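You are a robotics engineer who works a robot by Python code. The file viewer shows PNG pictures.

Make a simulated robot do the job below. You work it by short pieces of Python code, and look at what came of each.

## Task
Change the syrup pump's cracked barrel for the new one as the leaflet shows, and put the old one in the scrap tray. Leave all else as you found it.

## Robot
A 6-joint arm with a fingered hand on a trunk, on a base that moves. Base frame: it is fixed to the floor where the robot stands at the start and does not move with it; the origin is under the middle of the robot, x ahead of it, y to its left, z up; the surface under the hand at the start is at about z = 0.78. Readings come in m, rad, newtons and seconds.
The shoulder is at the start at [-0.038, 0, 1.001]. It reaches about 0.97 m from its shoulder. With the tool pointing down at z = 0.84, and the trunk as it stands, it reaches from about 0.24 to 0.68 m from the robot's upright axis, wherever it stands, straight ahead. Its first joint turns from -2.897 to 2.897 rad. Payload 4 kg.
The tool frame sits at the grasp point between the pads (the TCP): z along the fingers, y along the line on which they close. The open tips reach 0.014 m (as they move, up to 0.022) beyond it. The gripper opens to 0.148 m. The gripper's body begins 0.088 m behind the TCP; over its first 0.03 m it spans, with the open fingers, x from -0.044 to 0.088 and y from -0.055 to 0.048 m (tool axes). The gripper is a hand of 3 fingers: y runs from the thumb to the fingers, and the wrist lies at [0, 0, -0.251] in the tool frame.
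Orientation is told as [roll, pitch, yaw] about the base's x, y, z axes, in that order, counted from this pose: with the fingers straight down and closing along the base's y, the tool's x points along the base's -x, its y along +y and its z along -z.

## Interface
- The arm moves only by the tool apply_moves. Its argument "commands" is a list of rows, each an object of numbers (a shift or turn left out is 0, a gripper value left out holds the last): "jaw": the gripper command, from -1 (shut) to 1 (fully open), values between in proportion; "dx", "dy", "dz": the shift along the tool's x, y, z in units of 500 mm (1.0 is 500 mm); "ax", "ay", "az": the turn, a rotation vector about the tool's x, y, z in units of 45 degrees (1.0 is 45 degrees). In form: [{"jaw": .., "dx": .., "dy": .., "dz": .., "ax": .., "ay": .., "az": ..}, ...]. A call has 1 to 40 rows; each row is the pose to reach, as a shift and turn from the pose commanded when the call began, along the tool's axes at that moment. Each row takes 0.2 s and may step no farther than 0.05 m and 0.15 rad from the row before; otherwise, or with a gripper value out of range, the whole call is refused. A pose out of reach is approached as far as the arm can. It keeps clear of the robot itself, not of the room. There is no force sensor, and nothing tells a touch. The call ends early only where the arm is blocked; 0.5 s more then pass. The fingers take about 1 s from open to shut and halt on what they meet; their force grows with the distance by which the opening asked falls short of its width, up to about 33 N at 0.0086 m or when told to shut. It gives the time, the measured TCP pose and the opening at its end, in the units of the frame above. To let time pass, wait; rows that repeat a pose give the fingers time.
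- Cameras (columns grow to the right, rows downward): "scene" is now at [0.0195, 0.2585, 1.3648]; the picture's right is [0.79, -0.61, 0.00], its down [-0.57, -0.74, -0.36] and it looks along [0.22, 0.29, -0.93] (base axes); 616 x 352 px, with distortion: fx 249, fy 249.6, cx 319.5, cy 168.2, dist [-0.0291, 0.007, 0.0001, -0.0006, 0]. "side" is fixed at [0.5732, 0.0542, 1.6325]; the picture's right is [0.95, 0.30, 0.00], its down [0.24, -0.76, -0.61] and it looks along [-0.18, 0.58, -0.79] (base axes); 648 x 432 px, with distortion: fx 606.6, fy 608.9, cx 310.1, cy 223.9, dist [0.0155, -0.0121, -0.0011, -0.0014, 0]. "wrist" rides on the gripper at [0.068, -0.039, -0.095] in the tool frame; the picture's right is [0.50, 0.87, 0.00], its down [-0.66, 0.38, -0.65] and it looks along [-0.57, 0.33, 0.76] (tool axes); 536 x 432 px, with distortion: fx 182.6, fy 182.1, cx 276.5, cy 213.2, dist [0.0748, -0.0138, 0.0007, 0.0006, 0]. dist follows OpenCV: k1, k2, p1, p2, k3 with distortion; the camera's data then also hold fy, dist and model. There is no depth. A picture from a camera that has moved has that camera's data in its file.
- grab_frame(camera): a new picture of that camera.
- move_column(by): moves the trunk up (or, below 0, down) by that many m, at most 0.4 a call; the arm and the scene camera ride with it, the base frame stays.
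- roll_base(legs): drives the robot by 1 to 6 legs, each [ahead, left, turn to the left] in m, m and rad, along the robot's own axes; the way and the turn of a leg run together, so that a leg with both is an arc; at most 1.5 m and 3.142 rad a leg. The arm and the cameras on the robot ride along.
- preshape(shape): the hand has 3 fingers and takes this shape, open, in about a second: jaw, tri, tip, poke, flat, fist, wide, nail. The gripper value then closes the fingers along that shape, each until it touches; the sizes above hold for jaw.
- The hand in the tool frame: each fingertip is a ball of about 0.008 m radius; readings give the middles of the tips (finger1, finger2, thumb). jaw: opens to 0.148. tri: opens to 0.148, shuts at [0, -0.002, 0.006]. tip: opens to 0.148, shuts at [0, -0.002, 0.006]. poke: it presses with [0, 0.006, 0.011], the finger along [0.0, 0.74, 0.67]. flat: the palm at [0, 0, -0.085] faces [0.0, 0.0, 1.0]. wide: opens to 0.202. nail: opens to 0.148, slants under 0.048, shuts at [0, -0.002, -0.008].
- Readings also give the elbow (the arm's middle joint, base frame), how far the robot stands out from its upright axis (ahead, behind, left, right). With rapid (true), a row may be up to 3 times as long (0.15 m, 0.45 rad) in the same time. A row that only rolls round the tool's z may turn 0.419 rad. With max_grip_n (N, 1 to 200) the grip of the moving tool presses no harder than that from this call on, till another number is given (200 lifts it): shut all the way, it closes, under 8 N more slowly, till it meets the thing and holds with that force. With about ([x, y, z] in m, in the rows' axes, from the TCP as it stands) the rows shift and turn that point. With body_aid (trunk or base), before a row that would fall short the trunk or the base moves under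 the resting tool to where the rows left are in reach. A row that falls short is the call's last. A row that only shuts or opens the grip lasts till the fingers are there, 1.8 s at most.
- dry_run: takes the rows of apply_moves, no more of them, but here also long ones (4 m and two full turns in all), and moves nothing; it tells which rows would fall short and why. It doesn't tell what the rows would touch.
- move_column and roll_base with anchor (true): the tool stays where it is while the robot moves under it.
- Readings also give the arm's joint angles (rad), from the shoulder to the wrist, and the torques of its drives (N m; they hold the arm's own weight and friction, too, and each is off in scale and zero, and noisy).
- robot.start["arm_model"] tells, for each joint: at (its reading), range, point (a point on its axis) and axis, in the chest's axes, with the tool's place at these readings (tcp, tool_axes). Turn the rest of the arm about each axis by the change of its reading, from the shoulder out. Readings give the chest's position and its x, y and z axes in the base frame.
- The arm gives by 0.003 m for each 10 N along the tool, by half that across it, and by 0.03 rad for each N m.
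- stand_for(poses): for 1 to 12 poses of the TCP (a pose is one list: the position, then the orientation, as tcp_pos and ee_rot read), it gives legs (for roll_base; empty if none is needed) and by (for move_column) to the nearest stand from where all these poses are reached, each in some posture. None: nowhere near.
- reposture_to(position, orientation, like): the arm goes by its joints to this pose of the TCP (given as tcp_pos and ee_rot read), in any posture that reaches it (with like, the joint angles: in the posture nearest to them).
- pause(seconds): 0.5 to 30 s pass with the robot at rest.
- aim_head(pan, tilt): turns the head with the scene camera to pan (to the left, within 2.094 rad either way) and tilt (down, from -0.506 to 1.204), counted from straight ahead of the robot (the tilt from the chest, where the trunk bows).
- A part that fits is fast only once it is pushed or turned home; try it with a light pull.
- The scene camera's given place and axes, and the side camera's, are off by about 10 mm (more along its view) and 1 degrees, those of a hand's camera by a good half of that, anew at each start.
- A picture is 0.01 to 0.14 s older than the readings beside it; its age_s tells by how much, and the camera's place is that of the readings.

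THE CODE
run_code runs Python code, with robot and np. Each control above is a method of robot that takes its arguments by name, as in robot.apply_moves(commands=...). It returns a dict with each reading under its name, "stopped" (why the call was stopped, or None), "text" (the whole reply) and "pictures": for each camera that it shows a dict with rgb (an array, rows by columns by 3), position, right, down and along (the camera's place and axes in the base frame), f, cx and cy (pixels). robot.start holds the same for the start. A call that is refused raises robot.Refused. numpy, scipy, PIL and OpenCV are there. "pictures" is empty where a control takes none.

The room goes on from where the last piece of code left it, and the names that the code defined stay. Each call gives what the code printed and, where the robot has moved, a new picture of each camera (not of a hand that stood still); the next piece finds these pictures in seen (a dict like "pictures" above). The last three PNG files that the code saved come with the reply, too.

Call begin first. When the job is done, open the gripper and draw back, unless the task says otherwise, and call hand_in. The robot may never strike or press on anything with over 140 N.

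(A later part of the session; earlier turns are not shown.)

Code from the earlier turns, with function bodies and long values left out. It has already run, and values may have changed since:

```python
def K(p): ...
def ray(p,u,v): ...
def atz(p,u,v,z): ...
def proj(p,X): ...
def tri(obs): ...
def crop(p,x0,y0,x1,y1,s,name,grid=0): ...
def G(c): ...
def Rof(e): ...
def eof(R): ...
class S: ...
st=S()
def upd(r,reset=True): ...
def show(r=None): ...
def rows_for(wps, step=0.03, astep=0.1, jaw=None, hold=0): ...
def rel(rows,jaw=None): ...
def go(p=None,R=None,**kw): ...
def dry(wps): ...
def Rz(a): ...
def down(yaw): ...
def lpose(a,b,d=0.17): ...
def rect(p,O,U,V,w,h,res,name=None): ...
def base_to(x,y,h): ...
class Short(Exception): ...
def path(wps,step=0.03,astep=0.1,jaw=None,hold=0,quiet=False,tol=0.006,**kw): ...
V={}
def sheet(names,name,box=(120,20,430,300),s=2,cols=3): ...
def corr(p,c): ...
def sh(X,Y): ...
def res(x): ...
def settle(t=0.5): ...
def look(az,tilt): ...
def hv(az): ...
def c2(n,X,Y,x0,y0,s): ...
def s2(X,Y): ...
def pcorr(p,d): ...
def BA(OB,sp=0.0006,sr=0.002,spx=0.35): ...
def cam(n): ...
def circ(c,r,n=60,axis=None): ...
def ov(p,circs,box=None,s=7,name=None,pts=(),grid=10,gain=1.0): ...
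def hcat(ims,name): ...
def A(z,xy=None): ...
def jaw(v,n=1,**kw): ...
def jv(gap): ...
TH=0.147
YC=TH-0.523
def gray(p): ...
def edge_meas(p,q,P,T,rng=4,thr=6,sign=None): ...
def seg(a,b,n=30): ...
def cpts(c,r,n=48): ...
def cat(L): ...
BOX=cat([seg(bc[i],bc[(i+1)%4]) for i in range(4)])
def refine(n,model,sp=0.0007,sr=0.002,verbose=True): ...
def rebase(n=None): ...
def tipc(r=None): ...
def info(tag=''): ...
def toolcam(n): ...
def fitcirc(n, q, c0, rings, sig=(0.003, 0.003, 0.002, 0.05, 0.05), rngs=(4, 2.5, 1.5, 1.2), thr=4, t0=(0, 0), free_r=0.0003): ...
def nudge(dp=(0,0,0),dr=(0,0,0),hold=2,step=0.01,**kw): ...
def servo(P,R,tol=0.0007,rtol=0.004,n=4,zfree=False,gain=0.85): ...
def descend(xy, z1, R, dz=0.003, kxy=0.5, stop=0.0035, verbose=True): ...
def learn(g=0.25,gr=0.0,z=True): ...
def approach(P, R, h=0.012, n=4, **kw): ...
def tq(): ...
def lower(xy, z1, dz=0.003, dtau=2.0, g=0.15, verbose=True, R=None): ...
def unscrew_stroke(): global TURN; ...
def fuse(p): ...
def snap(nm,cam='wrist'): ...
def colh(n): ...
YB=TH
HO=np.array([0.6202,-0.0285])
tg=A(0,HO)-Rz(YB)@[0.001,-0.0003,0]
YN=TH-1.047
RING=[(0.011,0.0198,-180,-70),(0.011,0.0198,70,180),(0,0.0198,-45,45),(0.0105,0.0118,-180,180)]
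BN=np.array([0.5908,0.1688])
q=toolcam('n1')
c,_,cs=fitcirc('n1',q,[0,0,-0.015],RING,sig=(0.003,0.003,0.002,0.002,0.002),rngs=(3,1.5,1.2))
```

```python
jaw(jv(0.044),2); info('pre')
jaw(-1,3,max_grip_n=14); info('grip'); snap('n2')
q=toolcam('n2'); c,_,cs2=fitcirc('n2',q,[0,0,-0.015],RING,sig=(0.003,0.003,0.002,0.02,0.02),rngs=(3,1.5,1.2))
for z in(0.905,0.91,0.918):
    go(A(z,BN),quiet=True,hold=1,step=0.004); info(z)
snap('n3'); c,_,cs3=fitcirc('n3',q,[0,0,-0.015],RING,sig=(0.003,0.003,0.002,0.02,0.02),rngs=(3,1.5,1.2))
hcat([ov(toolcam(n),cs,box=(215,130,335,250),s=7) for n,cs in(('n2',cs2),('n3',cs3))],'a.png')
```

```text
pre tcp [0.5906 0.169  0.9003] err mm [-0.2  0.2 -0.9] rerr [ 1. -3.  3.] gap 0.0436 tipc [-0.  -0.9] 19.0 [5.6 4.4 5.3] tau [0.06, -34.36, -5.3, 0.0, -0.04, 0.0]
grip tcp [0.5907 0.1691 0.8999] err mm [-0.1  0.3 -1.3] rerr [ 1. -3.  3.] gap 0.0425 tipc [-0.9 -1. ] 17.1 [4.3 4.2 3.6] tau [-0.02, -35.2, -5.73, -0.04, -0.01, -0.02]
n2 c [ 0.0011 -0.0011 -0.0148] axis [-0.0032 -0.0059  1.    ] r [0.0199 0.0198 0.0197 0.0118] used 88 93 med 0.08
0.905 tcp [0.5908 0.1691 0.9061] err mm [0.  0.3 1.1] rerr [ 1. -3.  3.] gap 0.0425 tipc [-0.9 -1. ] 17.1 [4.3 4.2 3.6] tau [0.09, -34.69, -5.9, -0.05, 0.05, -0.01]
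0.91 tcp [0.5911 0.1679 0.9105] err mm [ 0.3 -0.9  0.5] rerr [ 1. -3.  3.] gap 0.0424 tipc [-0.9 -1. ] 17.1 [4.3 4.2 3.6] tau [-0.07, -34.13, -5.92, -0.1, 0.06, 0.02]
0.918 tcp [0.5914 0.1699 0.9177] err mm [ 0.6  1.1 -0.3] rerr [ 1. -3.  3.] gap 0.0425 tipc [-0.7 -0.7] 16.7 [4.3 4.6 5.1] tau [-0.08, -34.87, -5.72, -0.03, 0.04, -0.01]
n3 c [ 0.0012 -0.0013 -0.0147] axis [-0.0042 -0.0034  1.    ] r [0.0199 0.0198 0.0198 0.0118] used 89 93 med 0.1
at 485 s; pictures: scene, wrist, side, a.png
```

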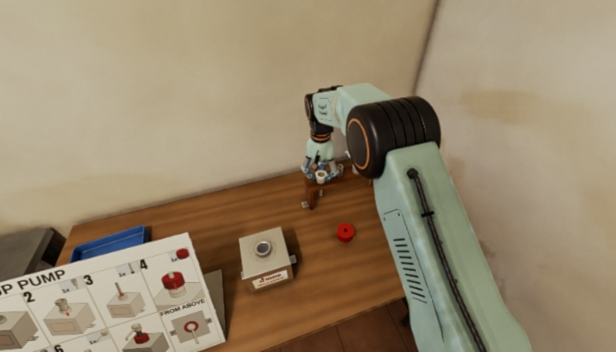

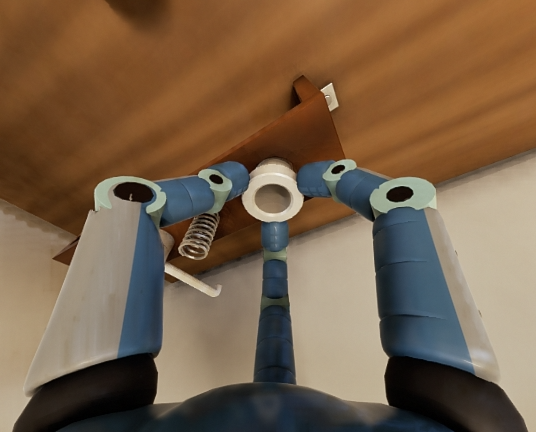

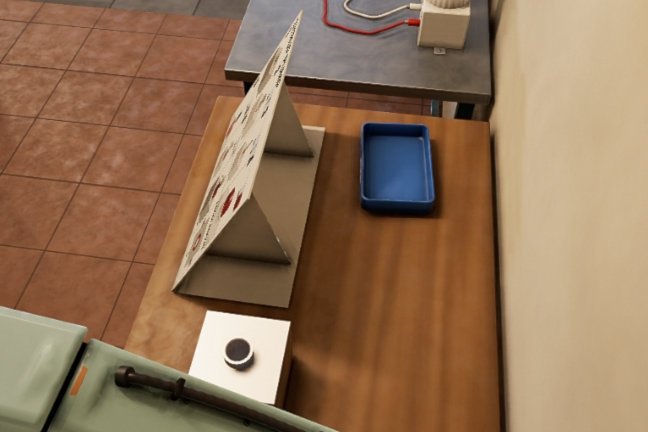

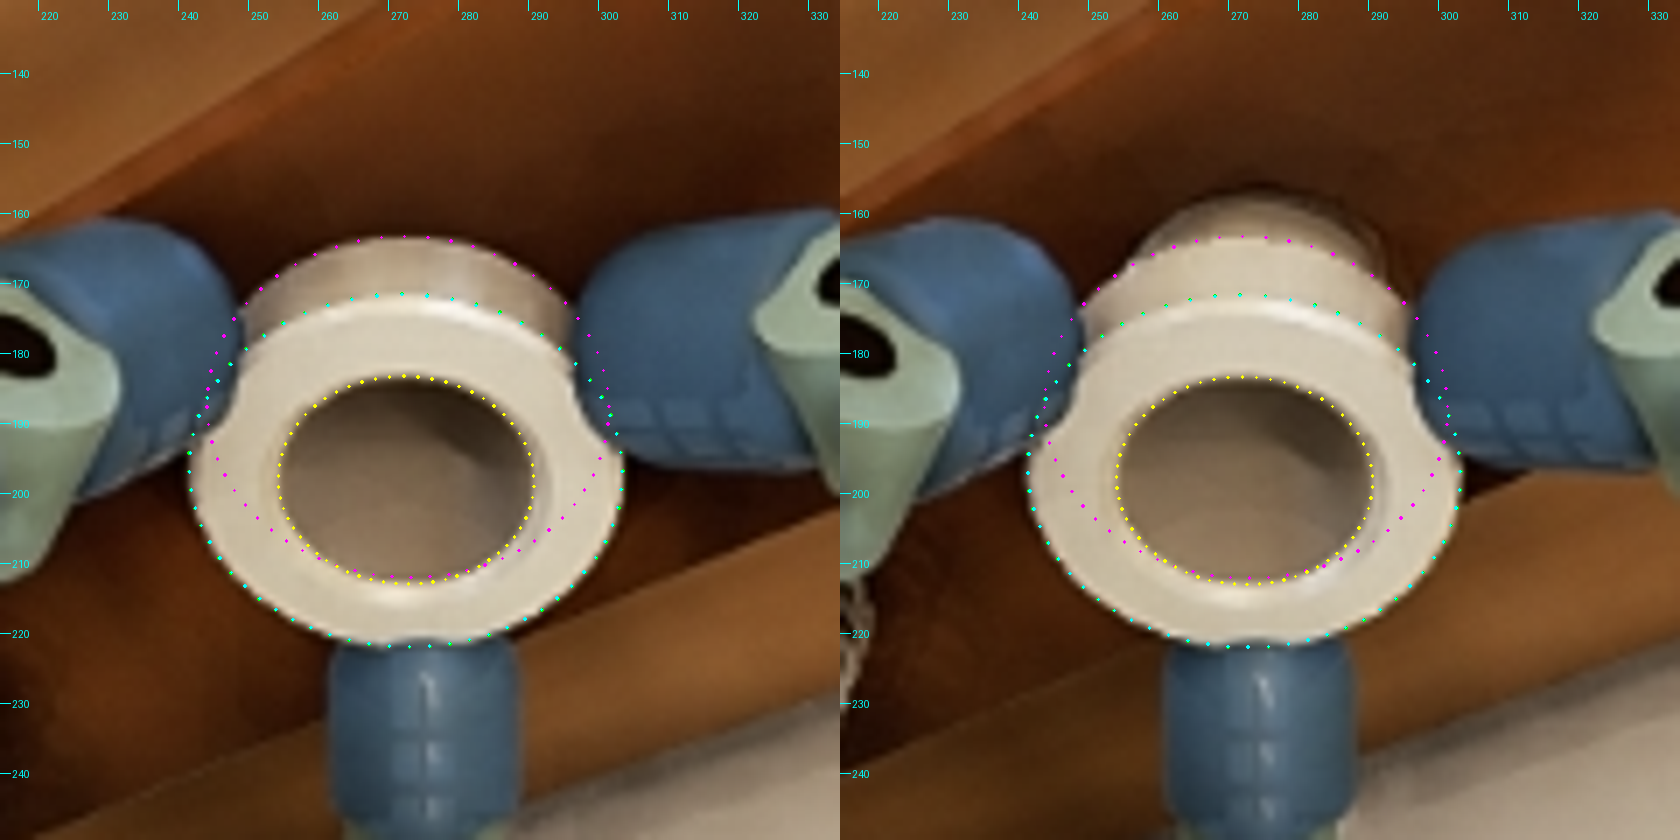

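```python
settle(3.0); snap('n4'); c4,a4,_=fitcirc('n4',q,[0.001,-0.001,-0.015],RING,sig=(0.003,0.003,0.002,0.02,0.02),rngs=(3,1.5,1.2))
assert abs(c4[2]-c[2])<0.0006
tg=A(0,BN)-Rz(YN)@np.r_[c4[:2],0]
for z in(0.95,0.98,1.04):
    go(A(z,tg),quiet=True,hold=1,step=0.008); info(z)
go([0.48,0.27,1.045],quiet=True,step=0.02)
go(A(1.04),down(YC),quiet=True,hold=1,step=0.02,astep=0.06); learn(0.3,0.3); snap('n5'); refine('n5',BOX)
cB,aB,cs=fitcirc('n5',q,c4,RING,sig=(0.003,0.003,0.002,0.02,0.02),rngs=(3,1.5,1.2))
cs+=[(cB-aB*0.045,0.014),(cB-aB*0.1,0.004)]
NECK=[(0,0.02,-120,120),(0,0.016,-120,120)]
cn,_,csn=fitcirc('n5',cam('n5'),A(0.8935),NECK,sig=(0.003,0.003,0.0005,0.002,0.002),rngs=(2,1.5,1.2),free_r=0.001)
hcat([ov(q,cs,box=(225,100,325,230),s=8),ov(cam('n5'),csn,box=(225,100,325,230),s=8)],'a.png')
```

```text
n4 c [ 0.0012 -0.0013 -0.0149] axis [-0.0046 -0.007   1.    ] r [0.0198 0.0198 0.0197 0.0118] used 89 93 med 0.09
0.95 tcp [0.5921 0.1713 0.9508] err mm [1.  0.8 0.8] rerr [ 1. -3.  3.] gap 0.0425 tipc [-0.7 -0.7] 16.7 [4.3 4.6 5.1] tau [0.35, -35.41, -5.78, 0.01, -0.01, -0.03]
0.98 tcp [0.5898 0.1697 0.9818] err mm [-1.3 -0.8  1.8] rerr [ 1. -3.  3.] gap 0.0425 tipc [-0.7 -0.7] 16.7 [4.3 4.6 5.1] tau [0.03, -34.3, -6.29, -0.03, 0.02, -0.02]
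1.04 tcp [0.592  0.1703 1.0411] err mm [ 0.9 -0.2  1.1] rerr [ 1. -3.  3.] gap 0.0425 tipc [-0.7 -0.7] 16.7 [4.3 4.6 5.1] tau [0.08, -33.0, -6.23, -0.03, 0.03, -0.02]
n5 used 90 of 120 med px 0.1118314178372787 corr mm/mrad [ 0.2329 -0.6424  0.2586 -0.5048 -0.3111 -0.6929] -> tcp [0.3682 0.3698 1.0397] tilt [ 0.0027  0.0012 -0.3787]
n5 c [ 0.0013 -0.0012 -0.0149] axis [-0.0061 -0.004   1.    ] r [0.0199 0.0197 0.0197 0.0118] used 85 93 med 0.11
n5 c [0.3698 0.3689 0.8935] axis [0.     0.0001 1.    ] r [0.0204 0.0166] used 64 68 med 0.09
at 496 s; pictures: scene, wrist, side, a.png
```

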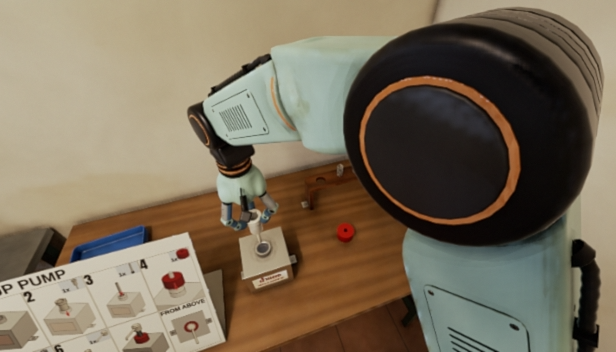

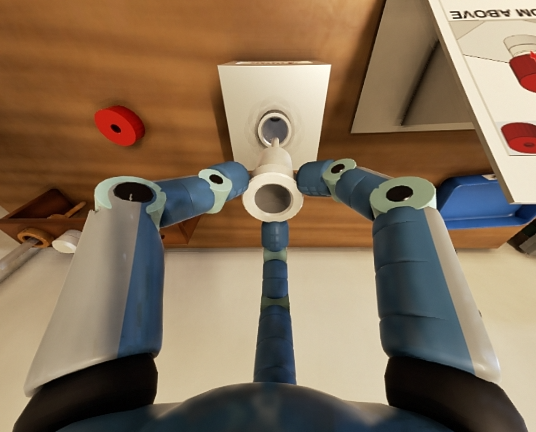

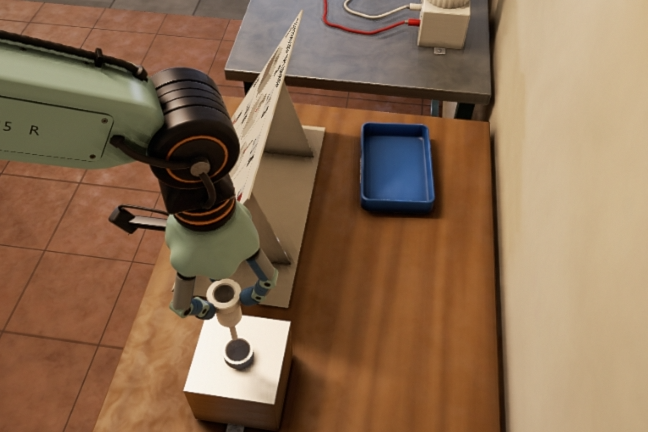

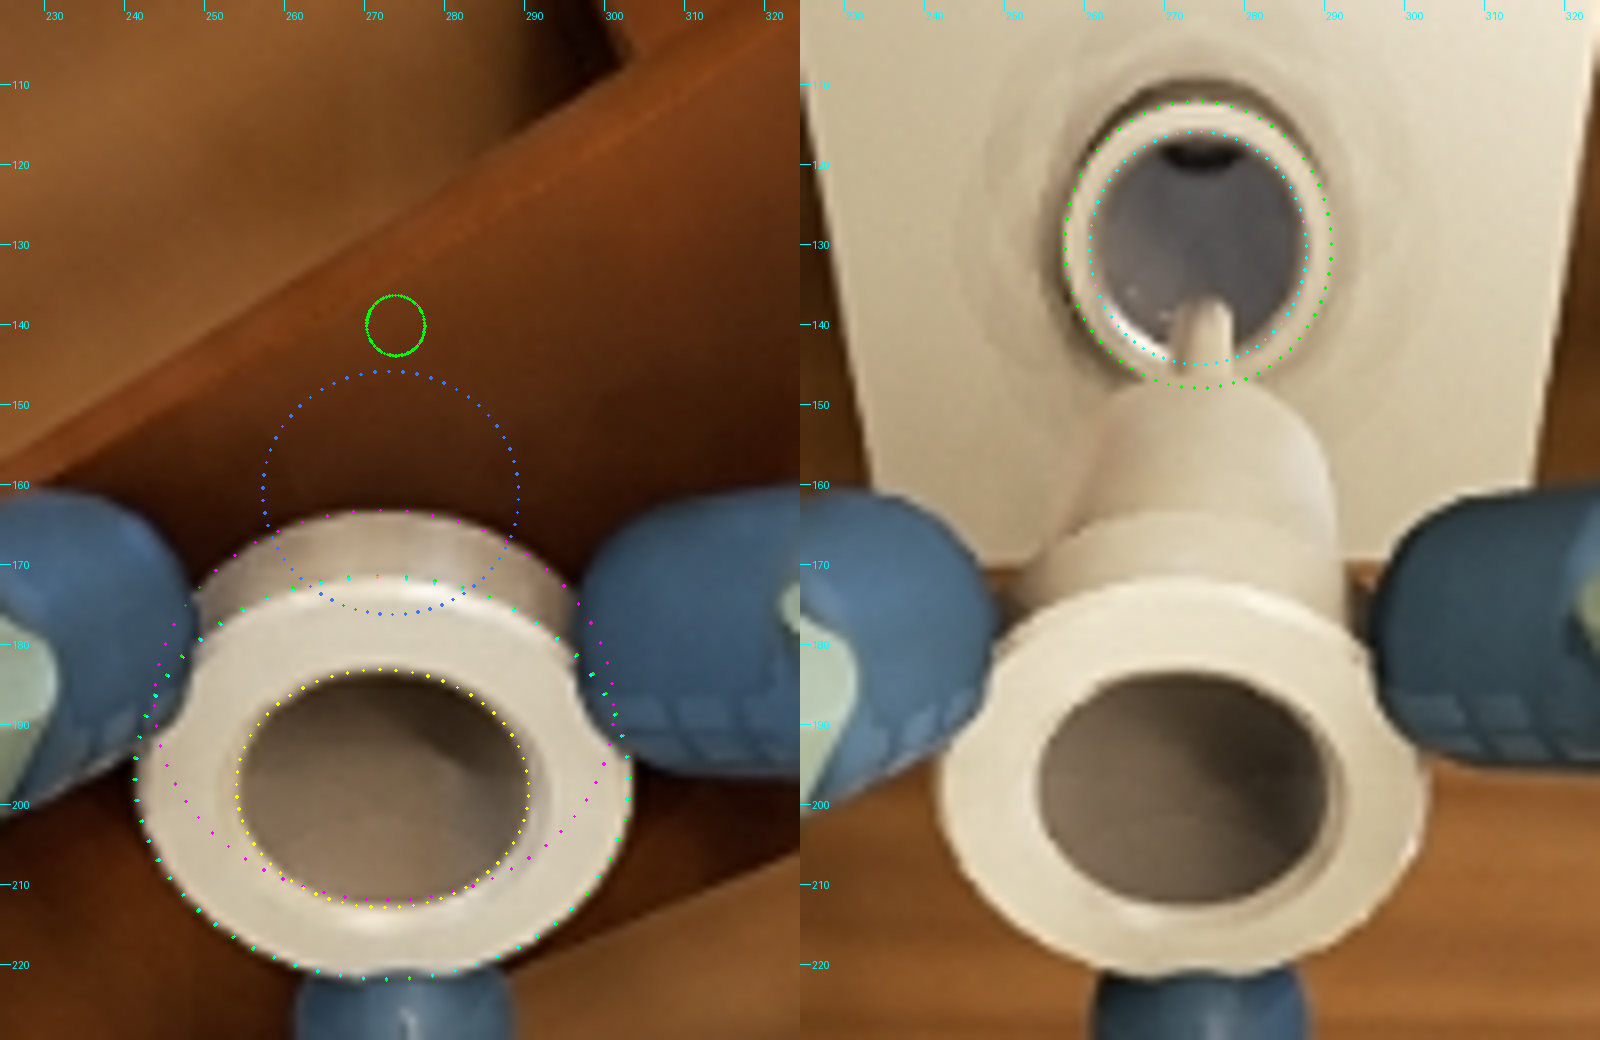

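```python
def vlearn(n,g=0.6):
    # correct my commanded-pose estimate from a picture of the box
    snap(n); x=refine(n,BOX,verbose=False); e=x-st.cp; st.cp=st.cp+g*e
    print('  box says off mm',np.round(e*1000,1)); return x
tg=A(0)-Rz(YC)@[0.0014,-0.0008,0]
for z in(1.015,0.99,0.975,0.965):
    go(A(z,tg),down(YC),quiet=True,hold=1,step=0.01); vlearn('t',0.4)
ok=lower(tg,0.944,dz=0.003,g=0.05)
snap('n6'); crop(V['n6'],215,120,335,240,7,'a.png')
```

```text
box says off mm [ 0.7  0.3 -0.8]
  box says off mm [ 0.3 -0.2 -1.1]
  box says off mm [ 0.1 -0.5 -0.1]
  box says off mm [ 0.  -0.6 -0.3]
  z 0.9622 off [ 0.3 -1.1  0.3] tipz [4.9 4.6 5.1] tau [ -0.82 -25.18  -4.68  -0.02  -0.06]
  z 0.9601 off [-0.1 -0.5  1.2] tipz [4.9 4.6 5.1] tau [ -1.02 -25.21  -4.92  -0.05  -0.07]
  z 0.9556 off [-0.8  0.7 -0.3] tipz [4.9 4.6 5.1] tau [ -0.82 -25.99  -4.84  -0.06  -0.06]
  z 0.9542 off [-0.3 -0.5  1.3] tipz [4.9 4.6 5.1] tau [ -0.93 -25.57  -4.8   -0.03  -0.02]
  z 0.9505 off [-0.2 -0.1  0.6] tipz [4.4 4.6 5.1] tau [ -1.01 -24.95  -4.84  -0.05  -0.07]
  z 0.9476 off [ 0.7 -1.4  0.7] tipz [4.4 4.6 5.1] tau [ -0.91 -25.68  -4.86  -0.04  -0.09]
  z 0.9457 off [ 0.  -0.3  1.7] tipz [4.4 4.6 5.1] tau [ -0.79 -25.54  -4.68  -0.03  -0.07]
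at 503 s; pictures: scene, wrist, side, a.png
```

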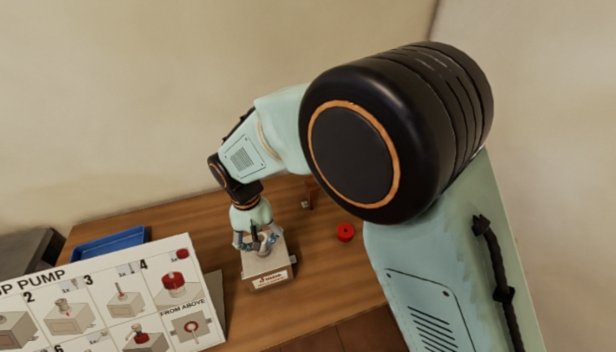

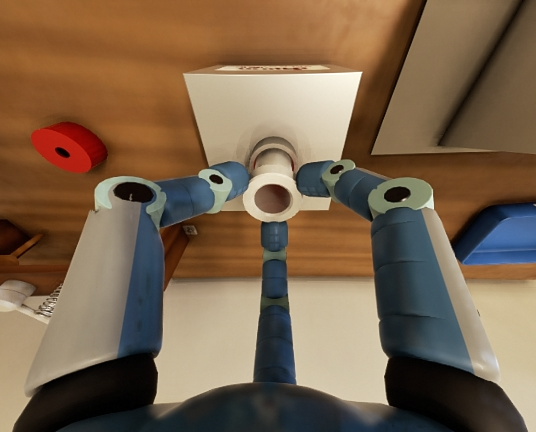

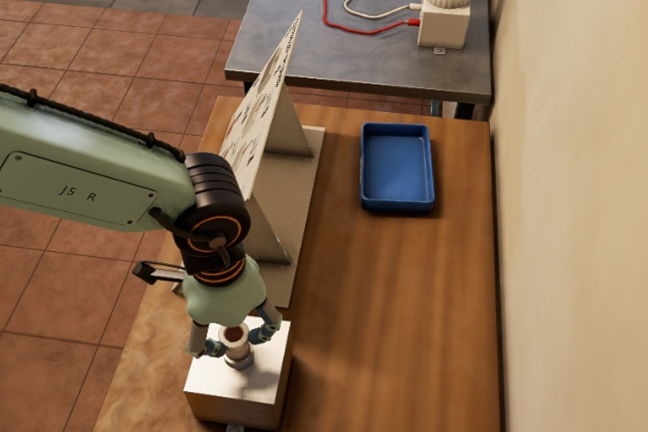

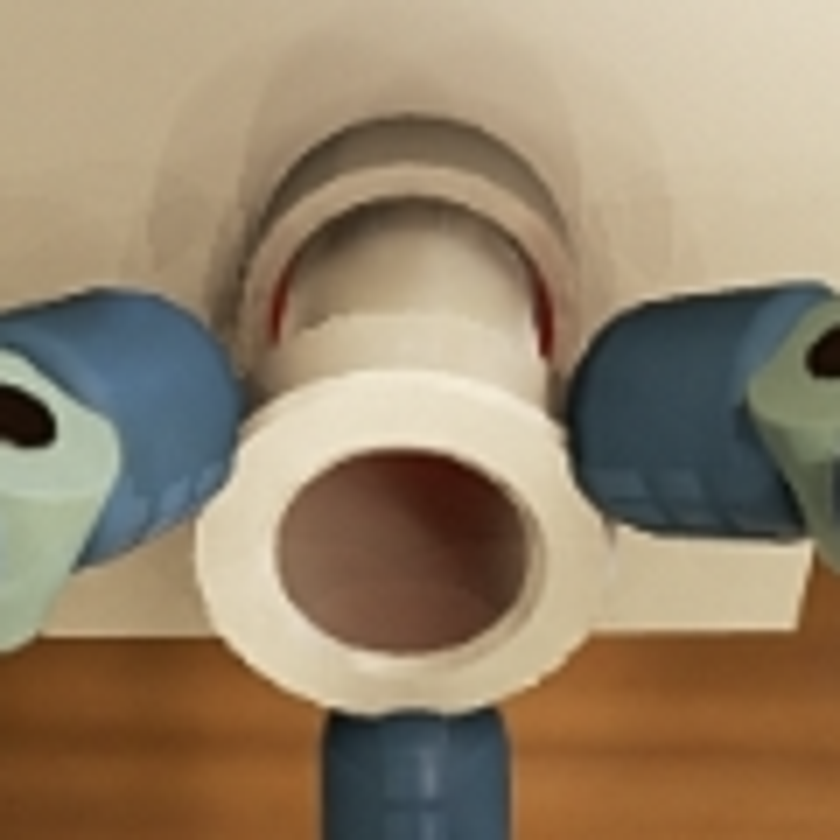

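```python
tg=A(0)-Rz(YC)@[0.0013,-0.0012,0]
ok=lower(tg,0.916,dz=0.005,g=0.05,verbose=False); info(ok)
ok=lower(tg,0.904,dz=0.0015,g=0.05,dtau=2.2)
snap('n7'); refine('n7',BOX); fitcirc('n7',cam('n7'),A(0.8935),RING,sig=(0.003,0.003,0.002,0.02,0.02),rngs=(3,1.5,1.2));
```

```text
True tcp [0.3686 0.3701 0.9162] err mm [-0.  -0.6  0.2] rerr [ 4.  3. -3.] gap 0.0414 tipc [-0.5 -0.5] 16.9 [4.2 4.6 5.1] tau [-0.86, -26.95, -4.52, -0.05, -0.05, -0.02]
  z 0.9133 off [ 0.7 -0.7 -1.2] tipz [4.2 4.6 5.1] tau [ -0.92 -26.41  -4.53  -0.07  -0.06]
  z 0.914 off [-0.5 -0.3  1. ] tipz [4.2 4.6 5.1] tau [ -0.92 -26.5   -4.66  -0.07  -0.06]
  z 0.9123 off [-0.3  0.4  0.8] tipz [4.2 4.6 5.1] tau [ -0.9  -26.17  -4.48   0.03  -0.04]
  z 0.9111 off [1.3 0.6 1.1] tipz [4.2 4.6 5.1] tau [ -1.1  -26.45  -4.41  -0.05  -0.05]
  z 0.9104 off [-1.4  0.2  1.9] tipz [4.2 4.6 5.1] tau [ -1.1  -26.54  -4.42  -0.06  -0.02]
  z 0.9099 off [-1.4  0.2  2.9] tipz [4.2 4.6 5.1] tau [ -1.   -23.87  -3.79  -0.1    0.06]
  z 0.909 off [0.6 0.6 3.5] tipz [4.2 4.6 4.3] tau [ -1.04 -21.89  -3.21  -0.08  -0.07]
  contact
n7 used 99 of 120 med px 0.11121200006459726 corr mm/mrad [-0.7038 -0.7285 -0.0999  0.1814 -1.7704 -1.0302] -> tcp [0.3685 0.3709 0.9085] tilt [ 0.0046  0.0011 -0.3805]
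n7 c [0.3697 0.3691 0.8939] axis [-0.0125  0.002   0.9999] r [0.0198 0.0195 0.0199 0.0118] used 87 93 med 0.11
at 510 s; pictures: scene, wrist, side
```

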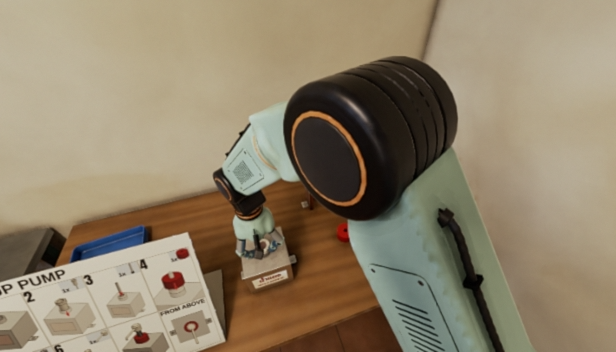

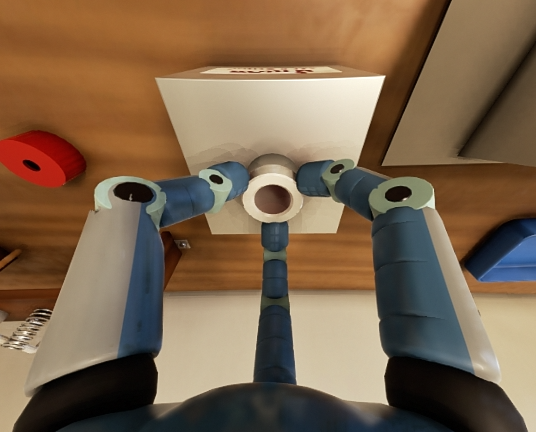

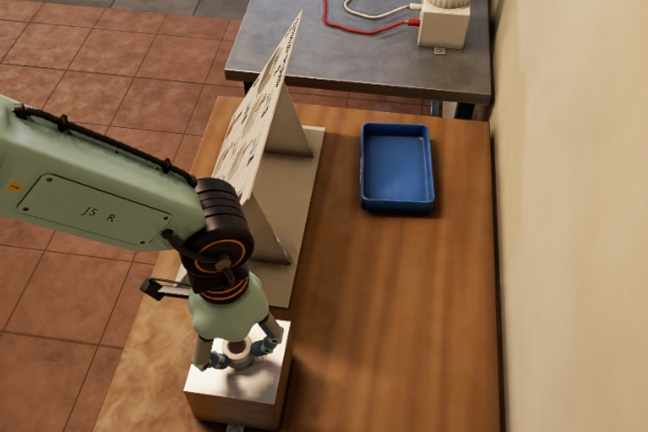

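```python
nudge([0,0,0.002],hold=1); jaw(jv(0.048),2); jaw(jv(0.06),2)
nudge([0,0,0.03],step=0.012); snap('n8'); refine('n8',BOX)
cNB,_,cs=fitcirc('n8',cam('n8'),A(0.8935),RING,sig=(0.003,0.003,0.002,0.02,0.02),rngs=(3,1.5,1.2))
i1=ov(cam('n8'),cs+[(A(0.8782),0.0204)],box=(230,125,320,215),s=8)
go(A(1.02),quiet=True); go(A(1.02,HO),down(YB),quiet=True); learn(0.3,0.3); jaw(jv(0.045),2)
go(A(0.985,HO),quiet=True,hold=1); learn(0.3); snap('q0')
ROD=[(0,0.0045,-180,180),(-0.0018,0.006,-60,60)]
cR,_,cs=fitcirc('q0',cam('q0'),A(0.956,HO)+[-0.0015,0.0005,0],ROD,sig=(0.003,0.003,0.0005,0.002,0.002),rngs=(3,1.5,1.2))
i2=ov(cam('q0'),cs+[(A(0.898,HO),0.02)],box=(230,125,320,215),s=8)
hcat([i1,i2],'a.png')
```

```text
n8 used 103 of 120 med px 0.10047744575660535 corr mm/mrad [ 0.1094  0.4507 -0.306   0.581   0.0152 -1.2095] -> tcp [0.3677 0.37   0.9369] tilt [-0.0025  0.0007 -0.3795]
n8 c [0.3697 0.369  0.894 ] axis [-0.0116  0.0047  0.9999] r [0.0198 0.0196 0.02   0.0118] used 93 93 med 0.09
q0 c [ 0.6189 -0.0284  0.956 ] axis [0.0001 0.     1.    ] r [0.0059 0.0052] used 68 68 med 0.1
at 521 s; pictures: scene, wrist, side, a.png
```

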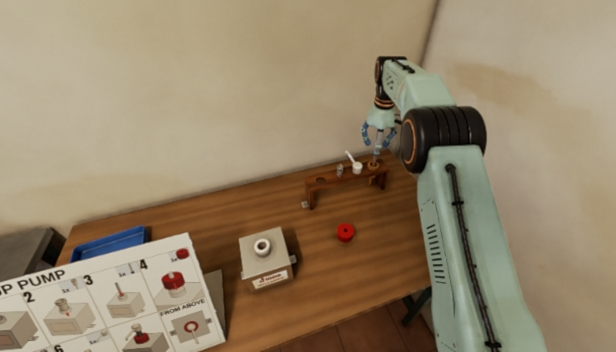

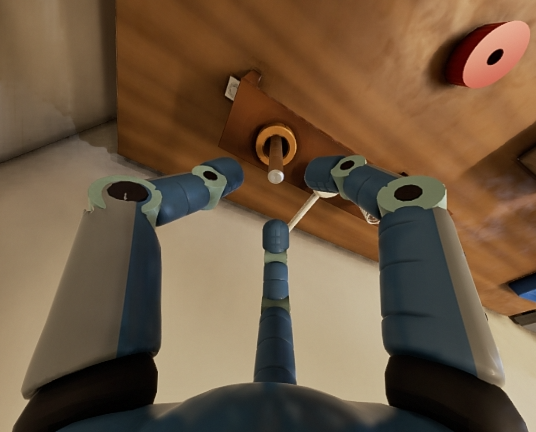

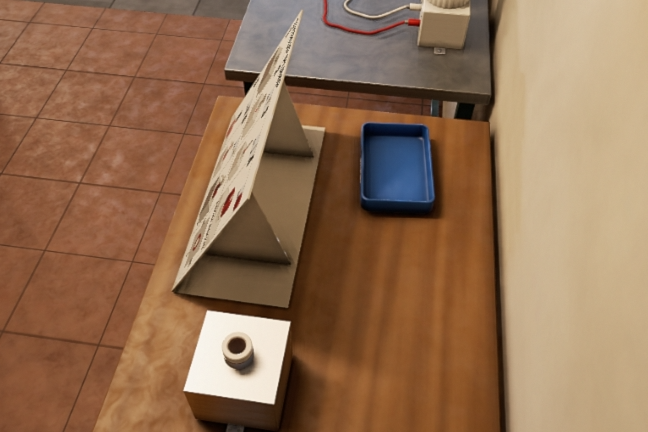

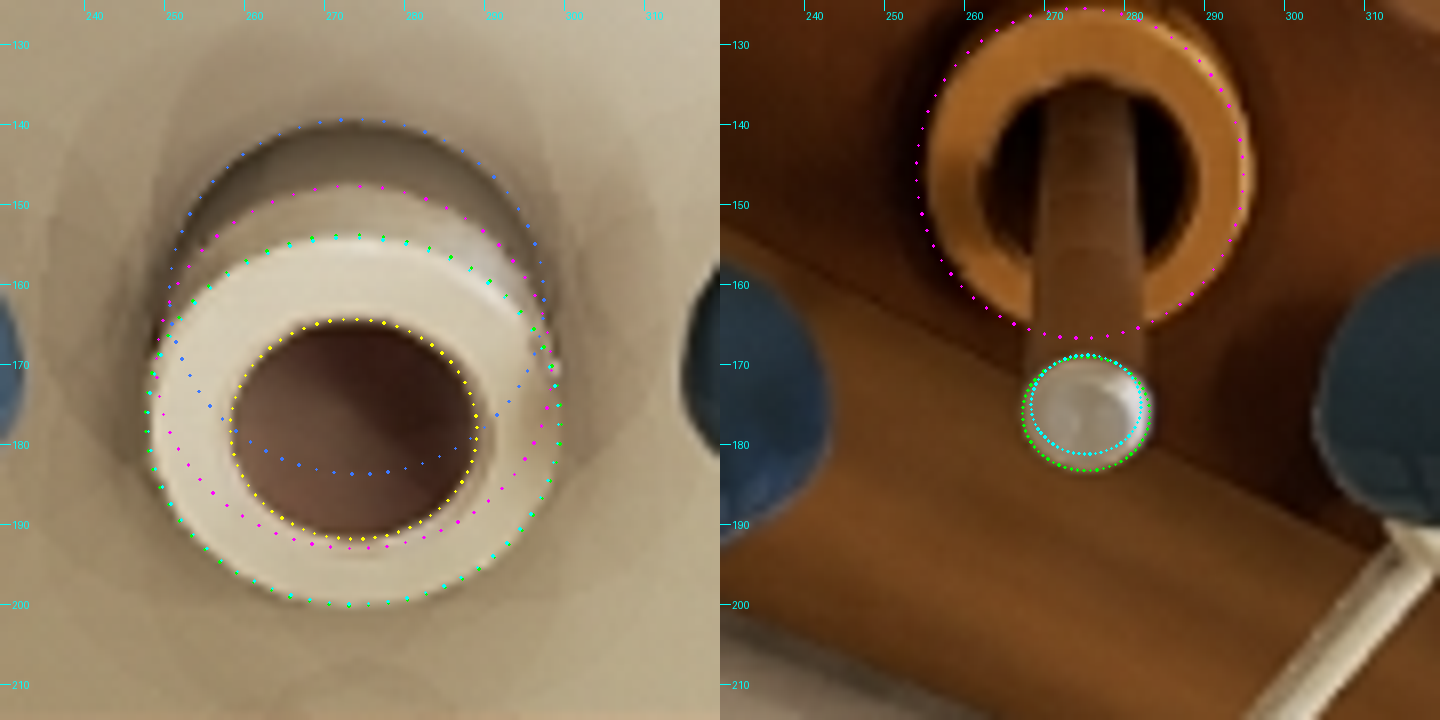

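```python
RP=np.array([0.6193,-0.0279])
jaw(jv(0.036),2)
approach(A(0.931,RP),down(YB),h=0.03,step=0.015)
jaw(jv(0.026),2); info('pre')
jaw(-1,3,max_grip_n=12); info('grip'); snap('q1')
P=st.cp.copy()
for dz in(0.004,0.01,0.02):
    go(P+[0,0,dz],step=0.004,hold=1,quiet=True,tol=0.02); info(dz)
snap('q2')
hcat([ov(cam(n),[(A(0.898,HO),0.02),(A(0.887,HO),0.02)],box=(215,120,335,270),s=6,gain=1.3) for n in('q1','q2')],'a.png')
```

```text
at off mm [-0.9 -1.3 -1.1] mrad [-0.  3.  6.]
pre tcp [ 0.6186 -0.0293  0.93  ] err mm [-0.5 -1.2 -0.8] rerr [-0.  1.  6.] gap 0.024 tipc [-0.1 -0.4] 10.6 [4.9 5.2 5.3] tau [1.03, -36.65, -6.07, -0.07, -0.04, -0.01]
grip tcp [ 0.6186 -0.0293  0.9298] err mm [-0.5 -1.2 -1. ] rerr [-0.  1.  6.] gap 0.0084 tipc [-1.   0.5] 3.3 [4.8 5.9 4.5] tau [0.89, -37.34, -6.14, -0.05, -0.04, 0.0]
0.004 tcp [ 0.6178 -0.0291  0.9349] err mm [-1.3 -1.   0.1] rerr [-0.  1.  6.] gap 0.0084 tipc [-1.   0.5] 3.3 [4.8 5.9 4.5] tau [0.97, -37.35, -5.97, -0.08, 0.01, 0.0]
0.01 tcp [ 0.6179 -0.0296  0.9418] err mm [-1.2 -1.5  1. ] rerr [-0.  1.  6.] gap 0.0084 tipc [-1.   0.5] 3.3 [4.8 5.9 4.5] tau [1.11, -36.4, -6.33, -0.08, 0.04, -0.01]
0.02 tcp [ 0.618  -0.0283  0.9505] err mm [-1.1 -0.2 -0.3] rerr [-0.  1.  6.] gap 0.0084 tipc [-1.   0.5] 3.3 [4.8 5.9 4.5] tau [1.11, -36.3, -6.36, -0.05, 0.03, -0.02]
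at 531 s; pictures: scene, wrist, side, a.png
```

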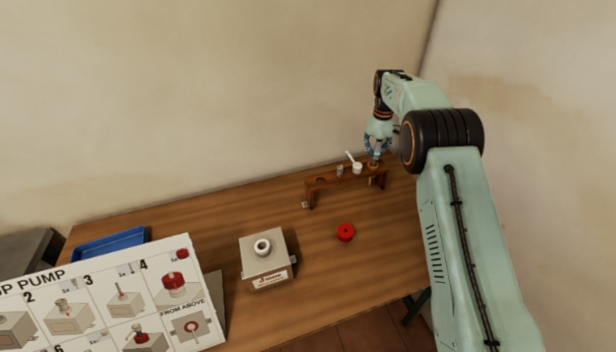

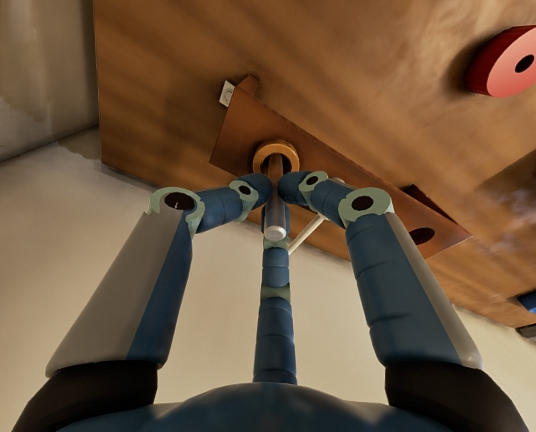

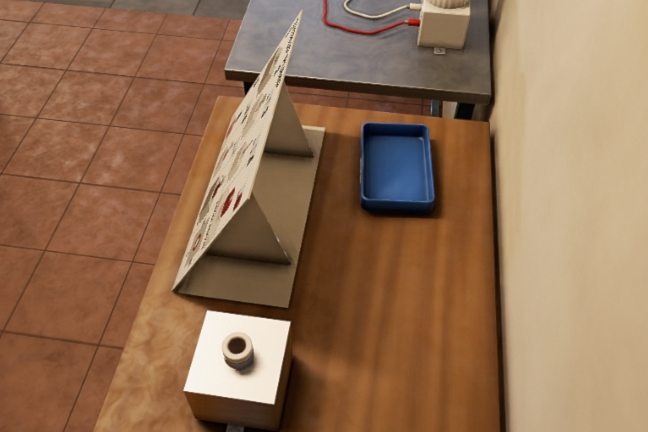

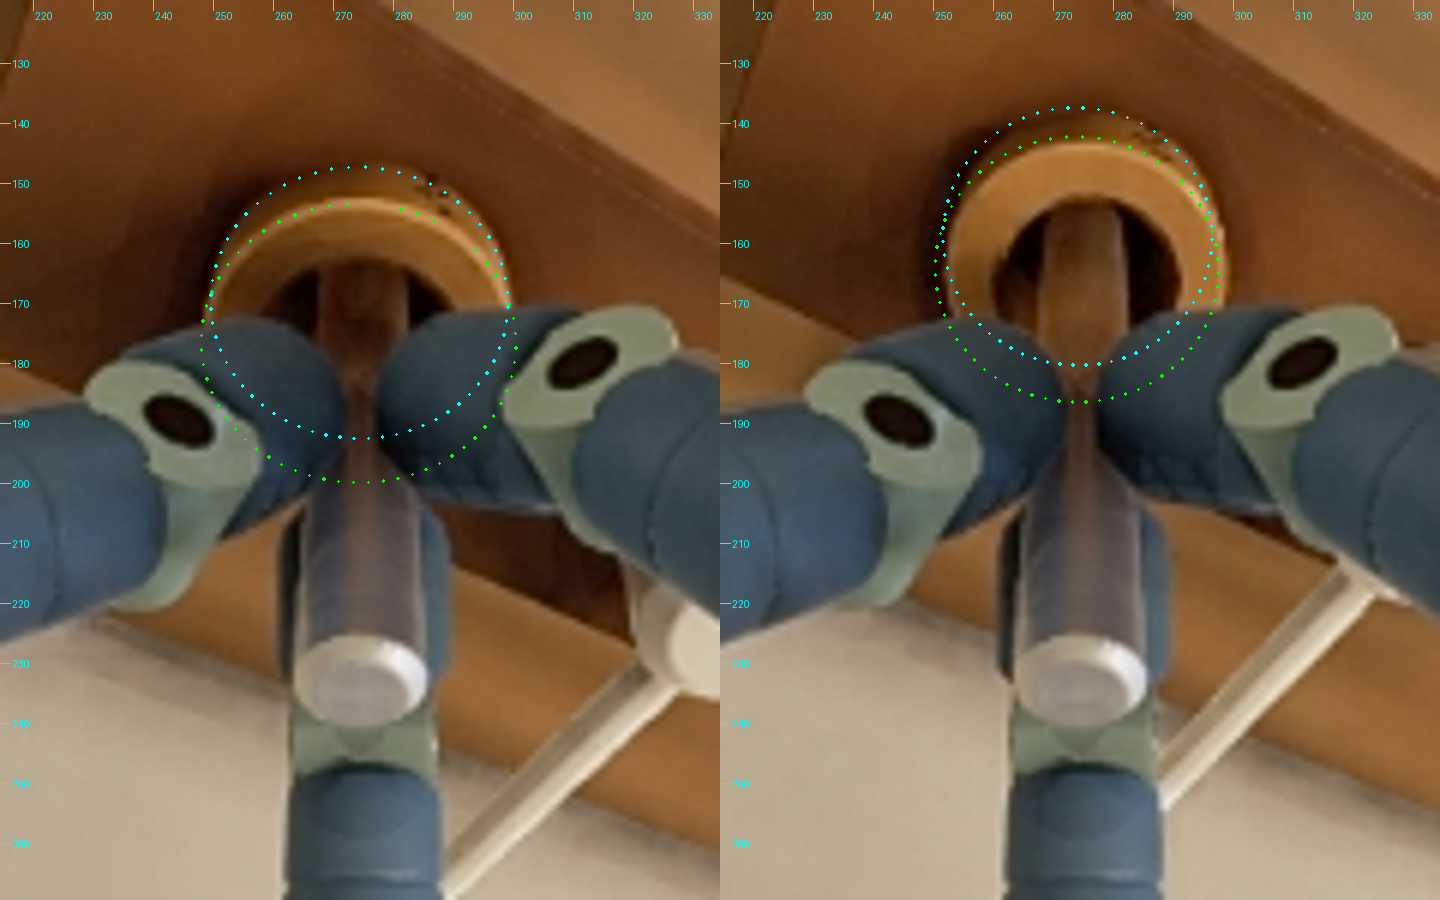

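```python
for dz in(0.035,0.05):
    go(P+[0,0,dz],step=0.004,hold=1,quiet=True,tol=0.02); info(dz); snap(f'q3_{dz}')
hcat([ov(cam(n),[(A(0.898,HO),0.02),(A(0.887,HO),0.02)],box=(230,110,320,200),s=8,gain=1.3) for n in('q3_0.035','q3_0.05')],'a.png')
crop(G('scene'),340,110,410,200,9,'b.png')
```

```text
0.035 tcp [ 0.6196 -0.029   0.9661] err mm [ 0.5 -0.9  0.3] rerr [-0.  1.  6.] gap 0.0084 tipc [-1.   0.5] 3.3 [4.8 5.9 4.5] tau [0.79, -36.35, -6.32, -0.07, 0.03, 0.02]
0.05 tcp [ 0.6206 -0.029   0.9823] err mm [ 1.5 -0.9  1.5] rerr [-0.  1.  6.] gap 0.0084 tipc [-1.   0.5] 3.3 [4.8 5.9 4.5] tau [0.86, -36.15, -6.45, -0.06, -0.02, -0.01]
at 533 s; pictures: scene, wrist, side, a.png, b.png
```

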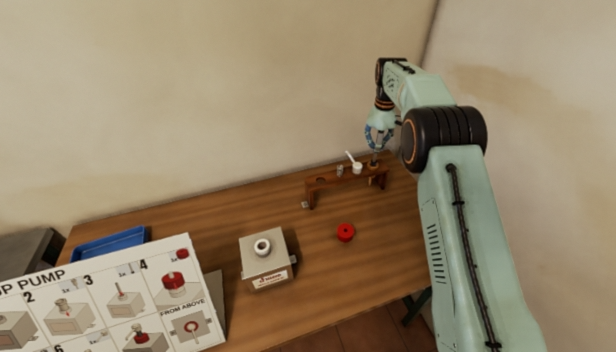

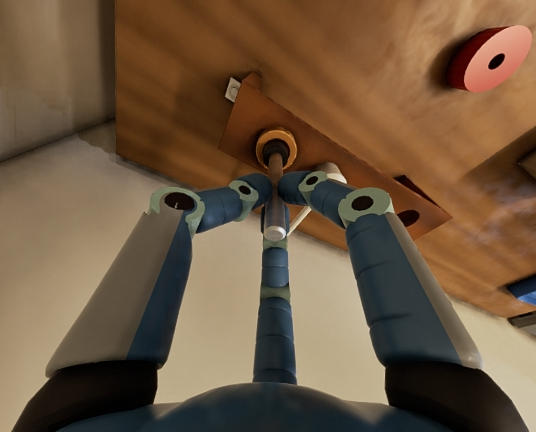

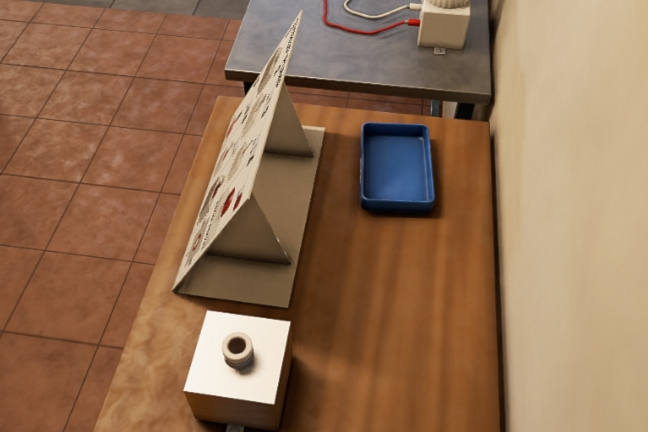

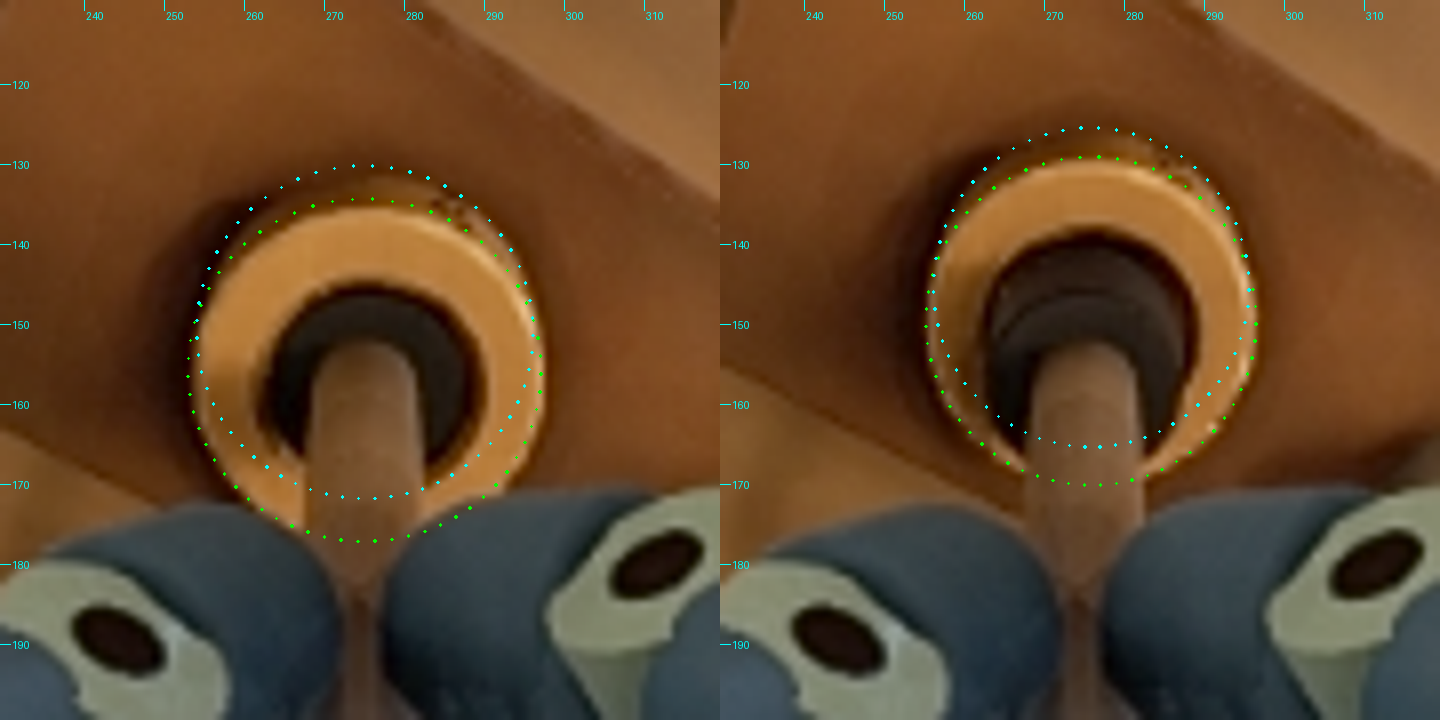

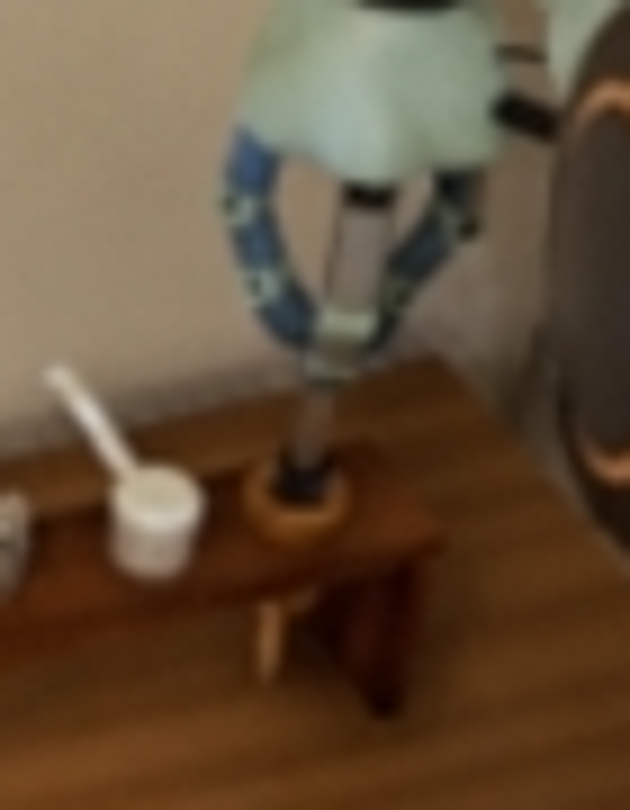

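```python
go(P+[0,0,0.075],step=0.005,hold=1,quiet=True); info()
go(A(1.03,HO),quiet=True,step=0.015)
go([0.45,0.30,1.02],quiet=True,step=0.025)
go(A(1.01)+hv(YB+0.523)*0.035,down(YB),quiet=True,hold=1,step=0.02); vlearn('q4',0.6)
q=toolcam('q4')
cP=np.array([0.0,0.0,-0.083])
ov(q,[(cP,0.011),(cP+[0,0,0.014],0.011),(cP+[0,0,0.014],0.006),(np.array([0,0,0.024]),0.006)],box=(245,125,305,245),s=10,name='a.png',grid=5,gain=1.3)
crop(G('side'),170,250,310,390,7,'b.png',10)
```

```text
tcp [ 0.6195 -0.0287  1.0059] err mm [ 0.4 -0.6  0.1] rerr [-0.  1.  6.] gap 0.0085 tipc [-0.5 -0.2] 3.1 [4.8 5.5 4.9] tau [1.15, -36.03, -6.19, -0.03, -0.07, -0.03]
  box says off mm [ 0.1 -0.3 -2.3]
at 540 s; pictures: scene, wrist, side, a.png, b.png
```

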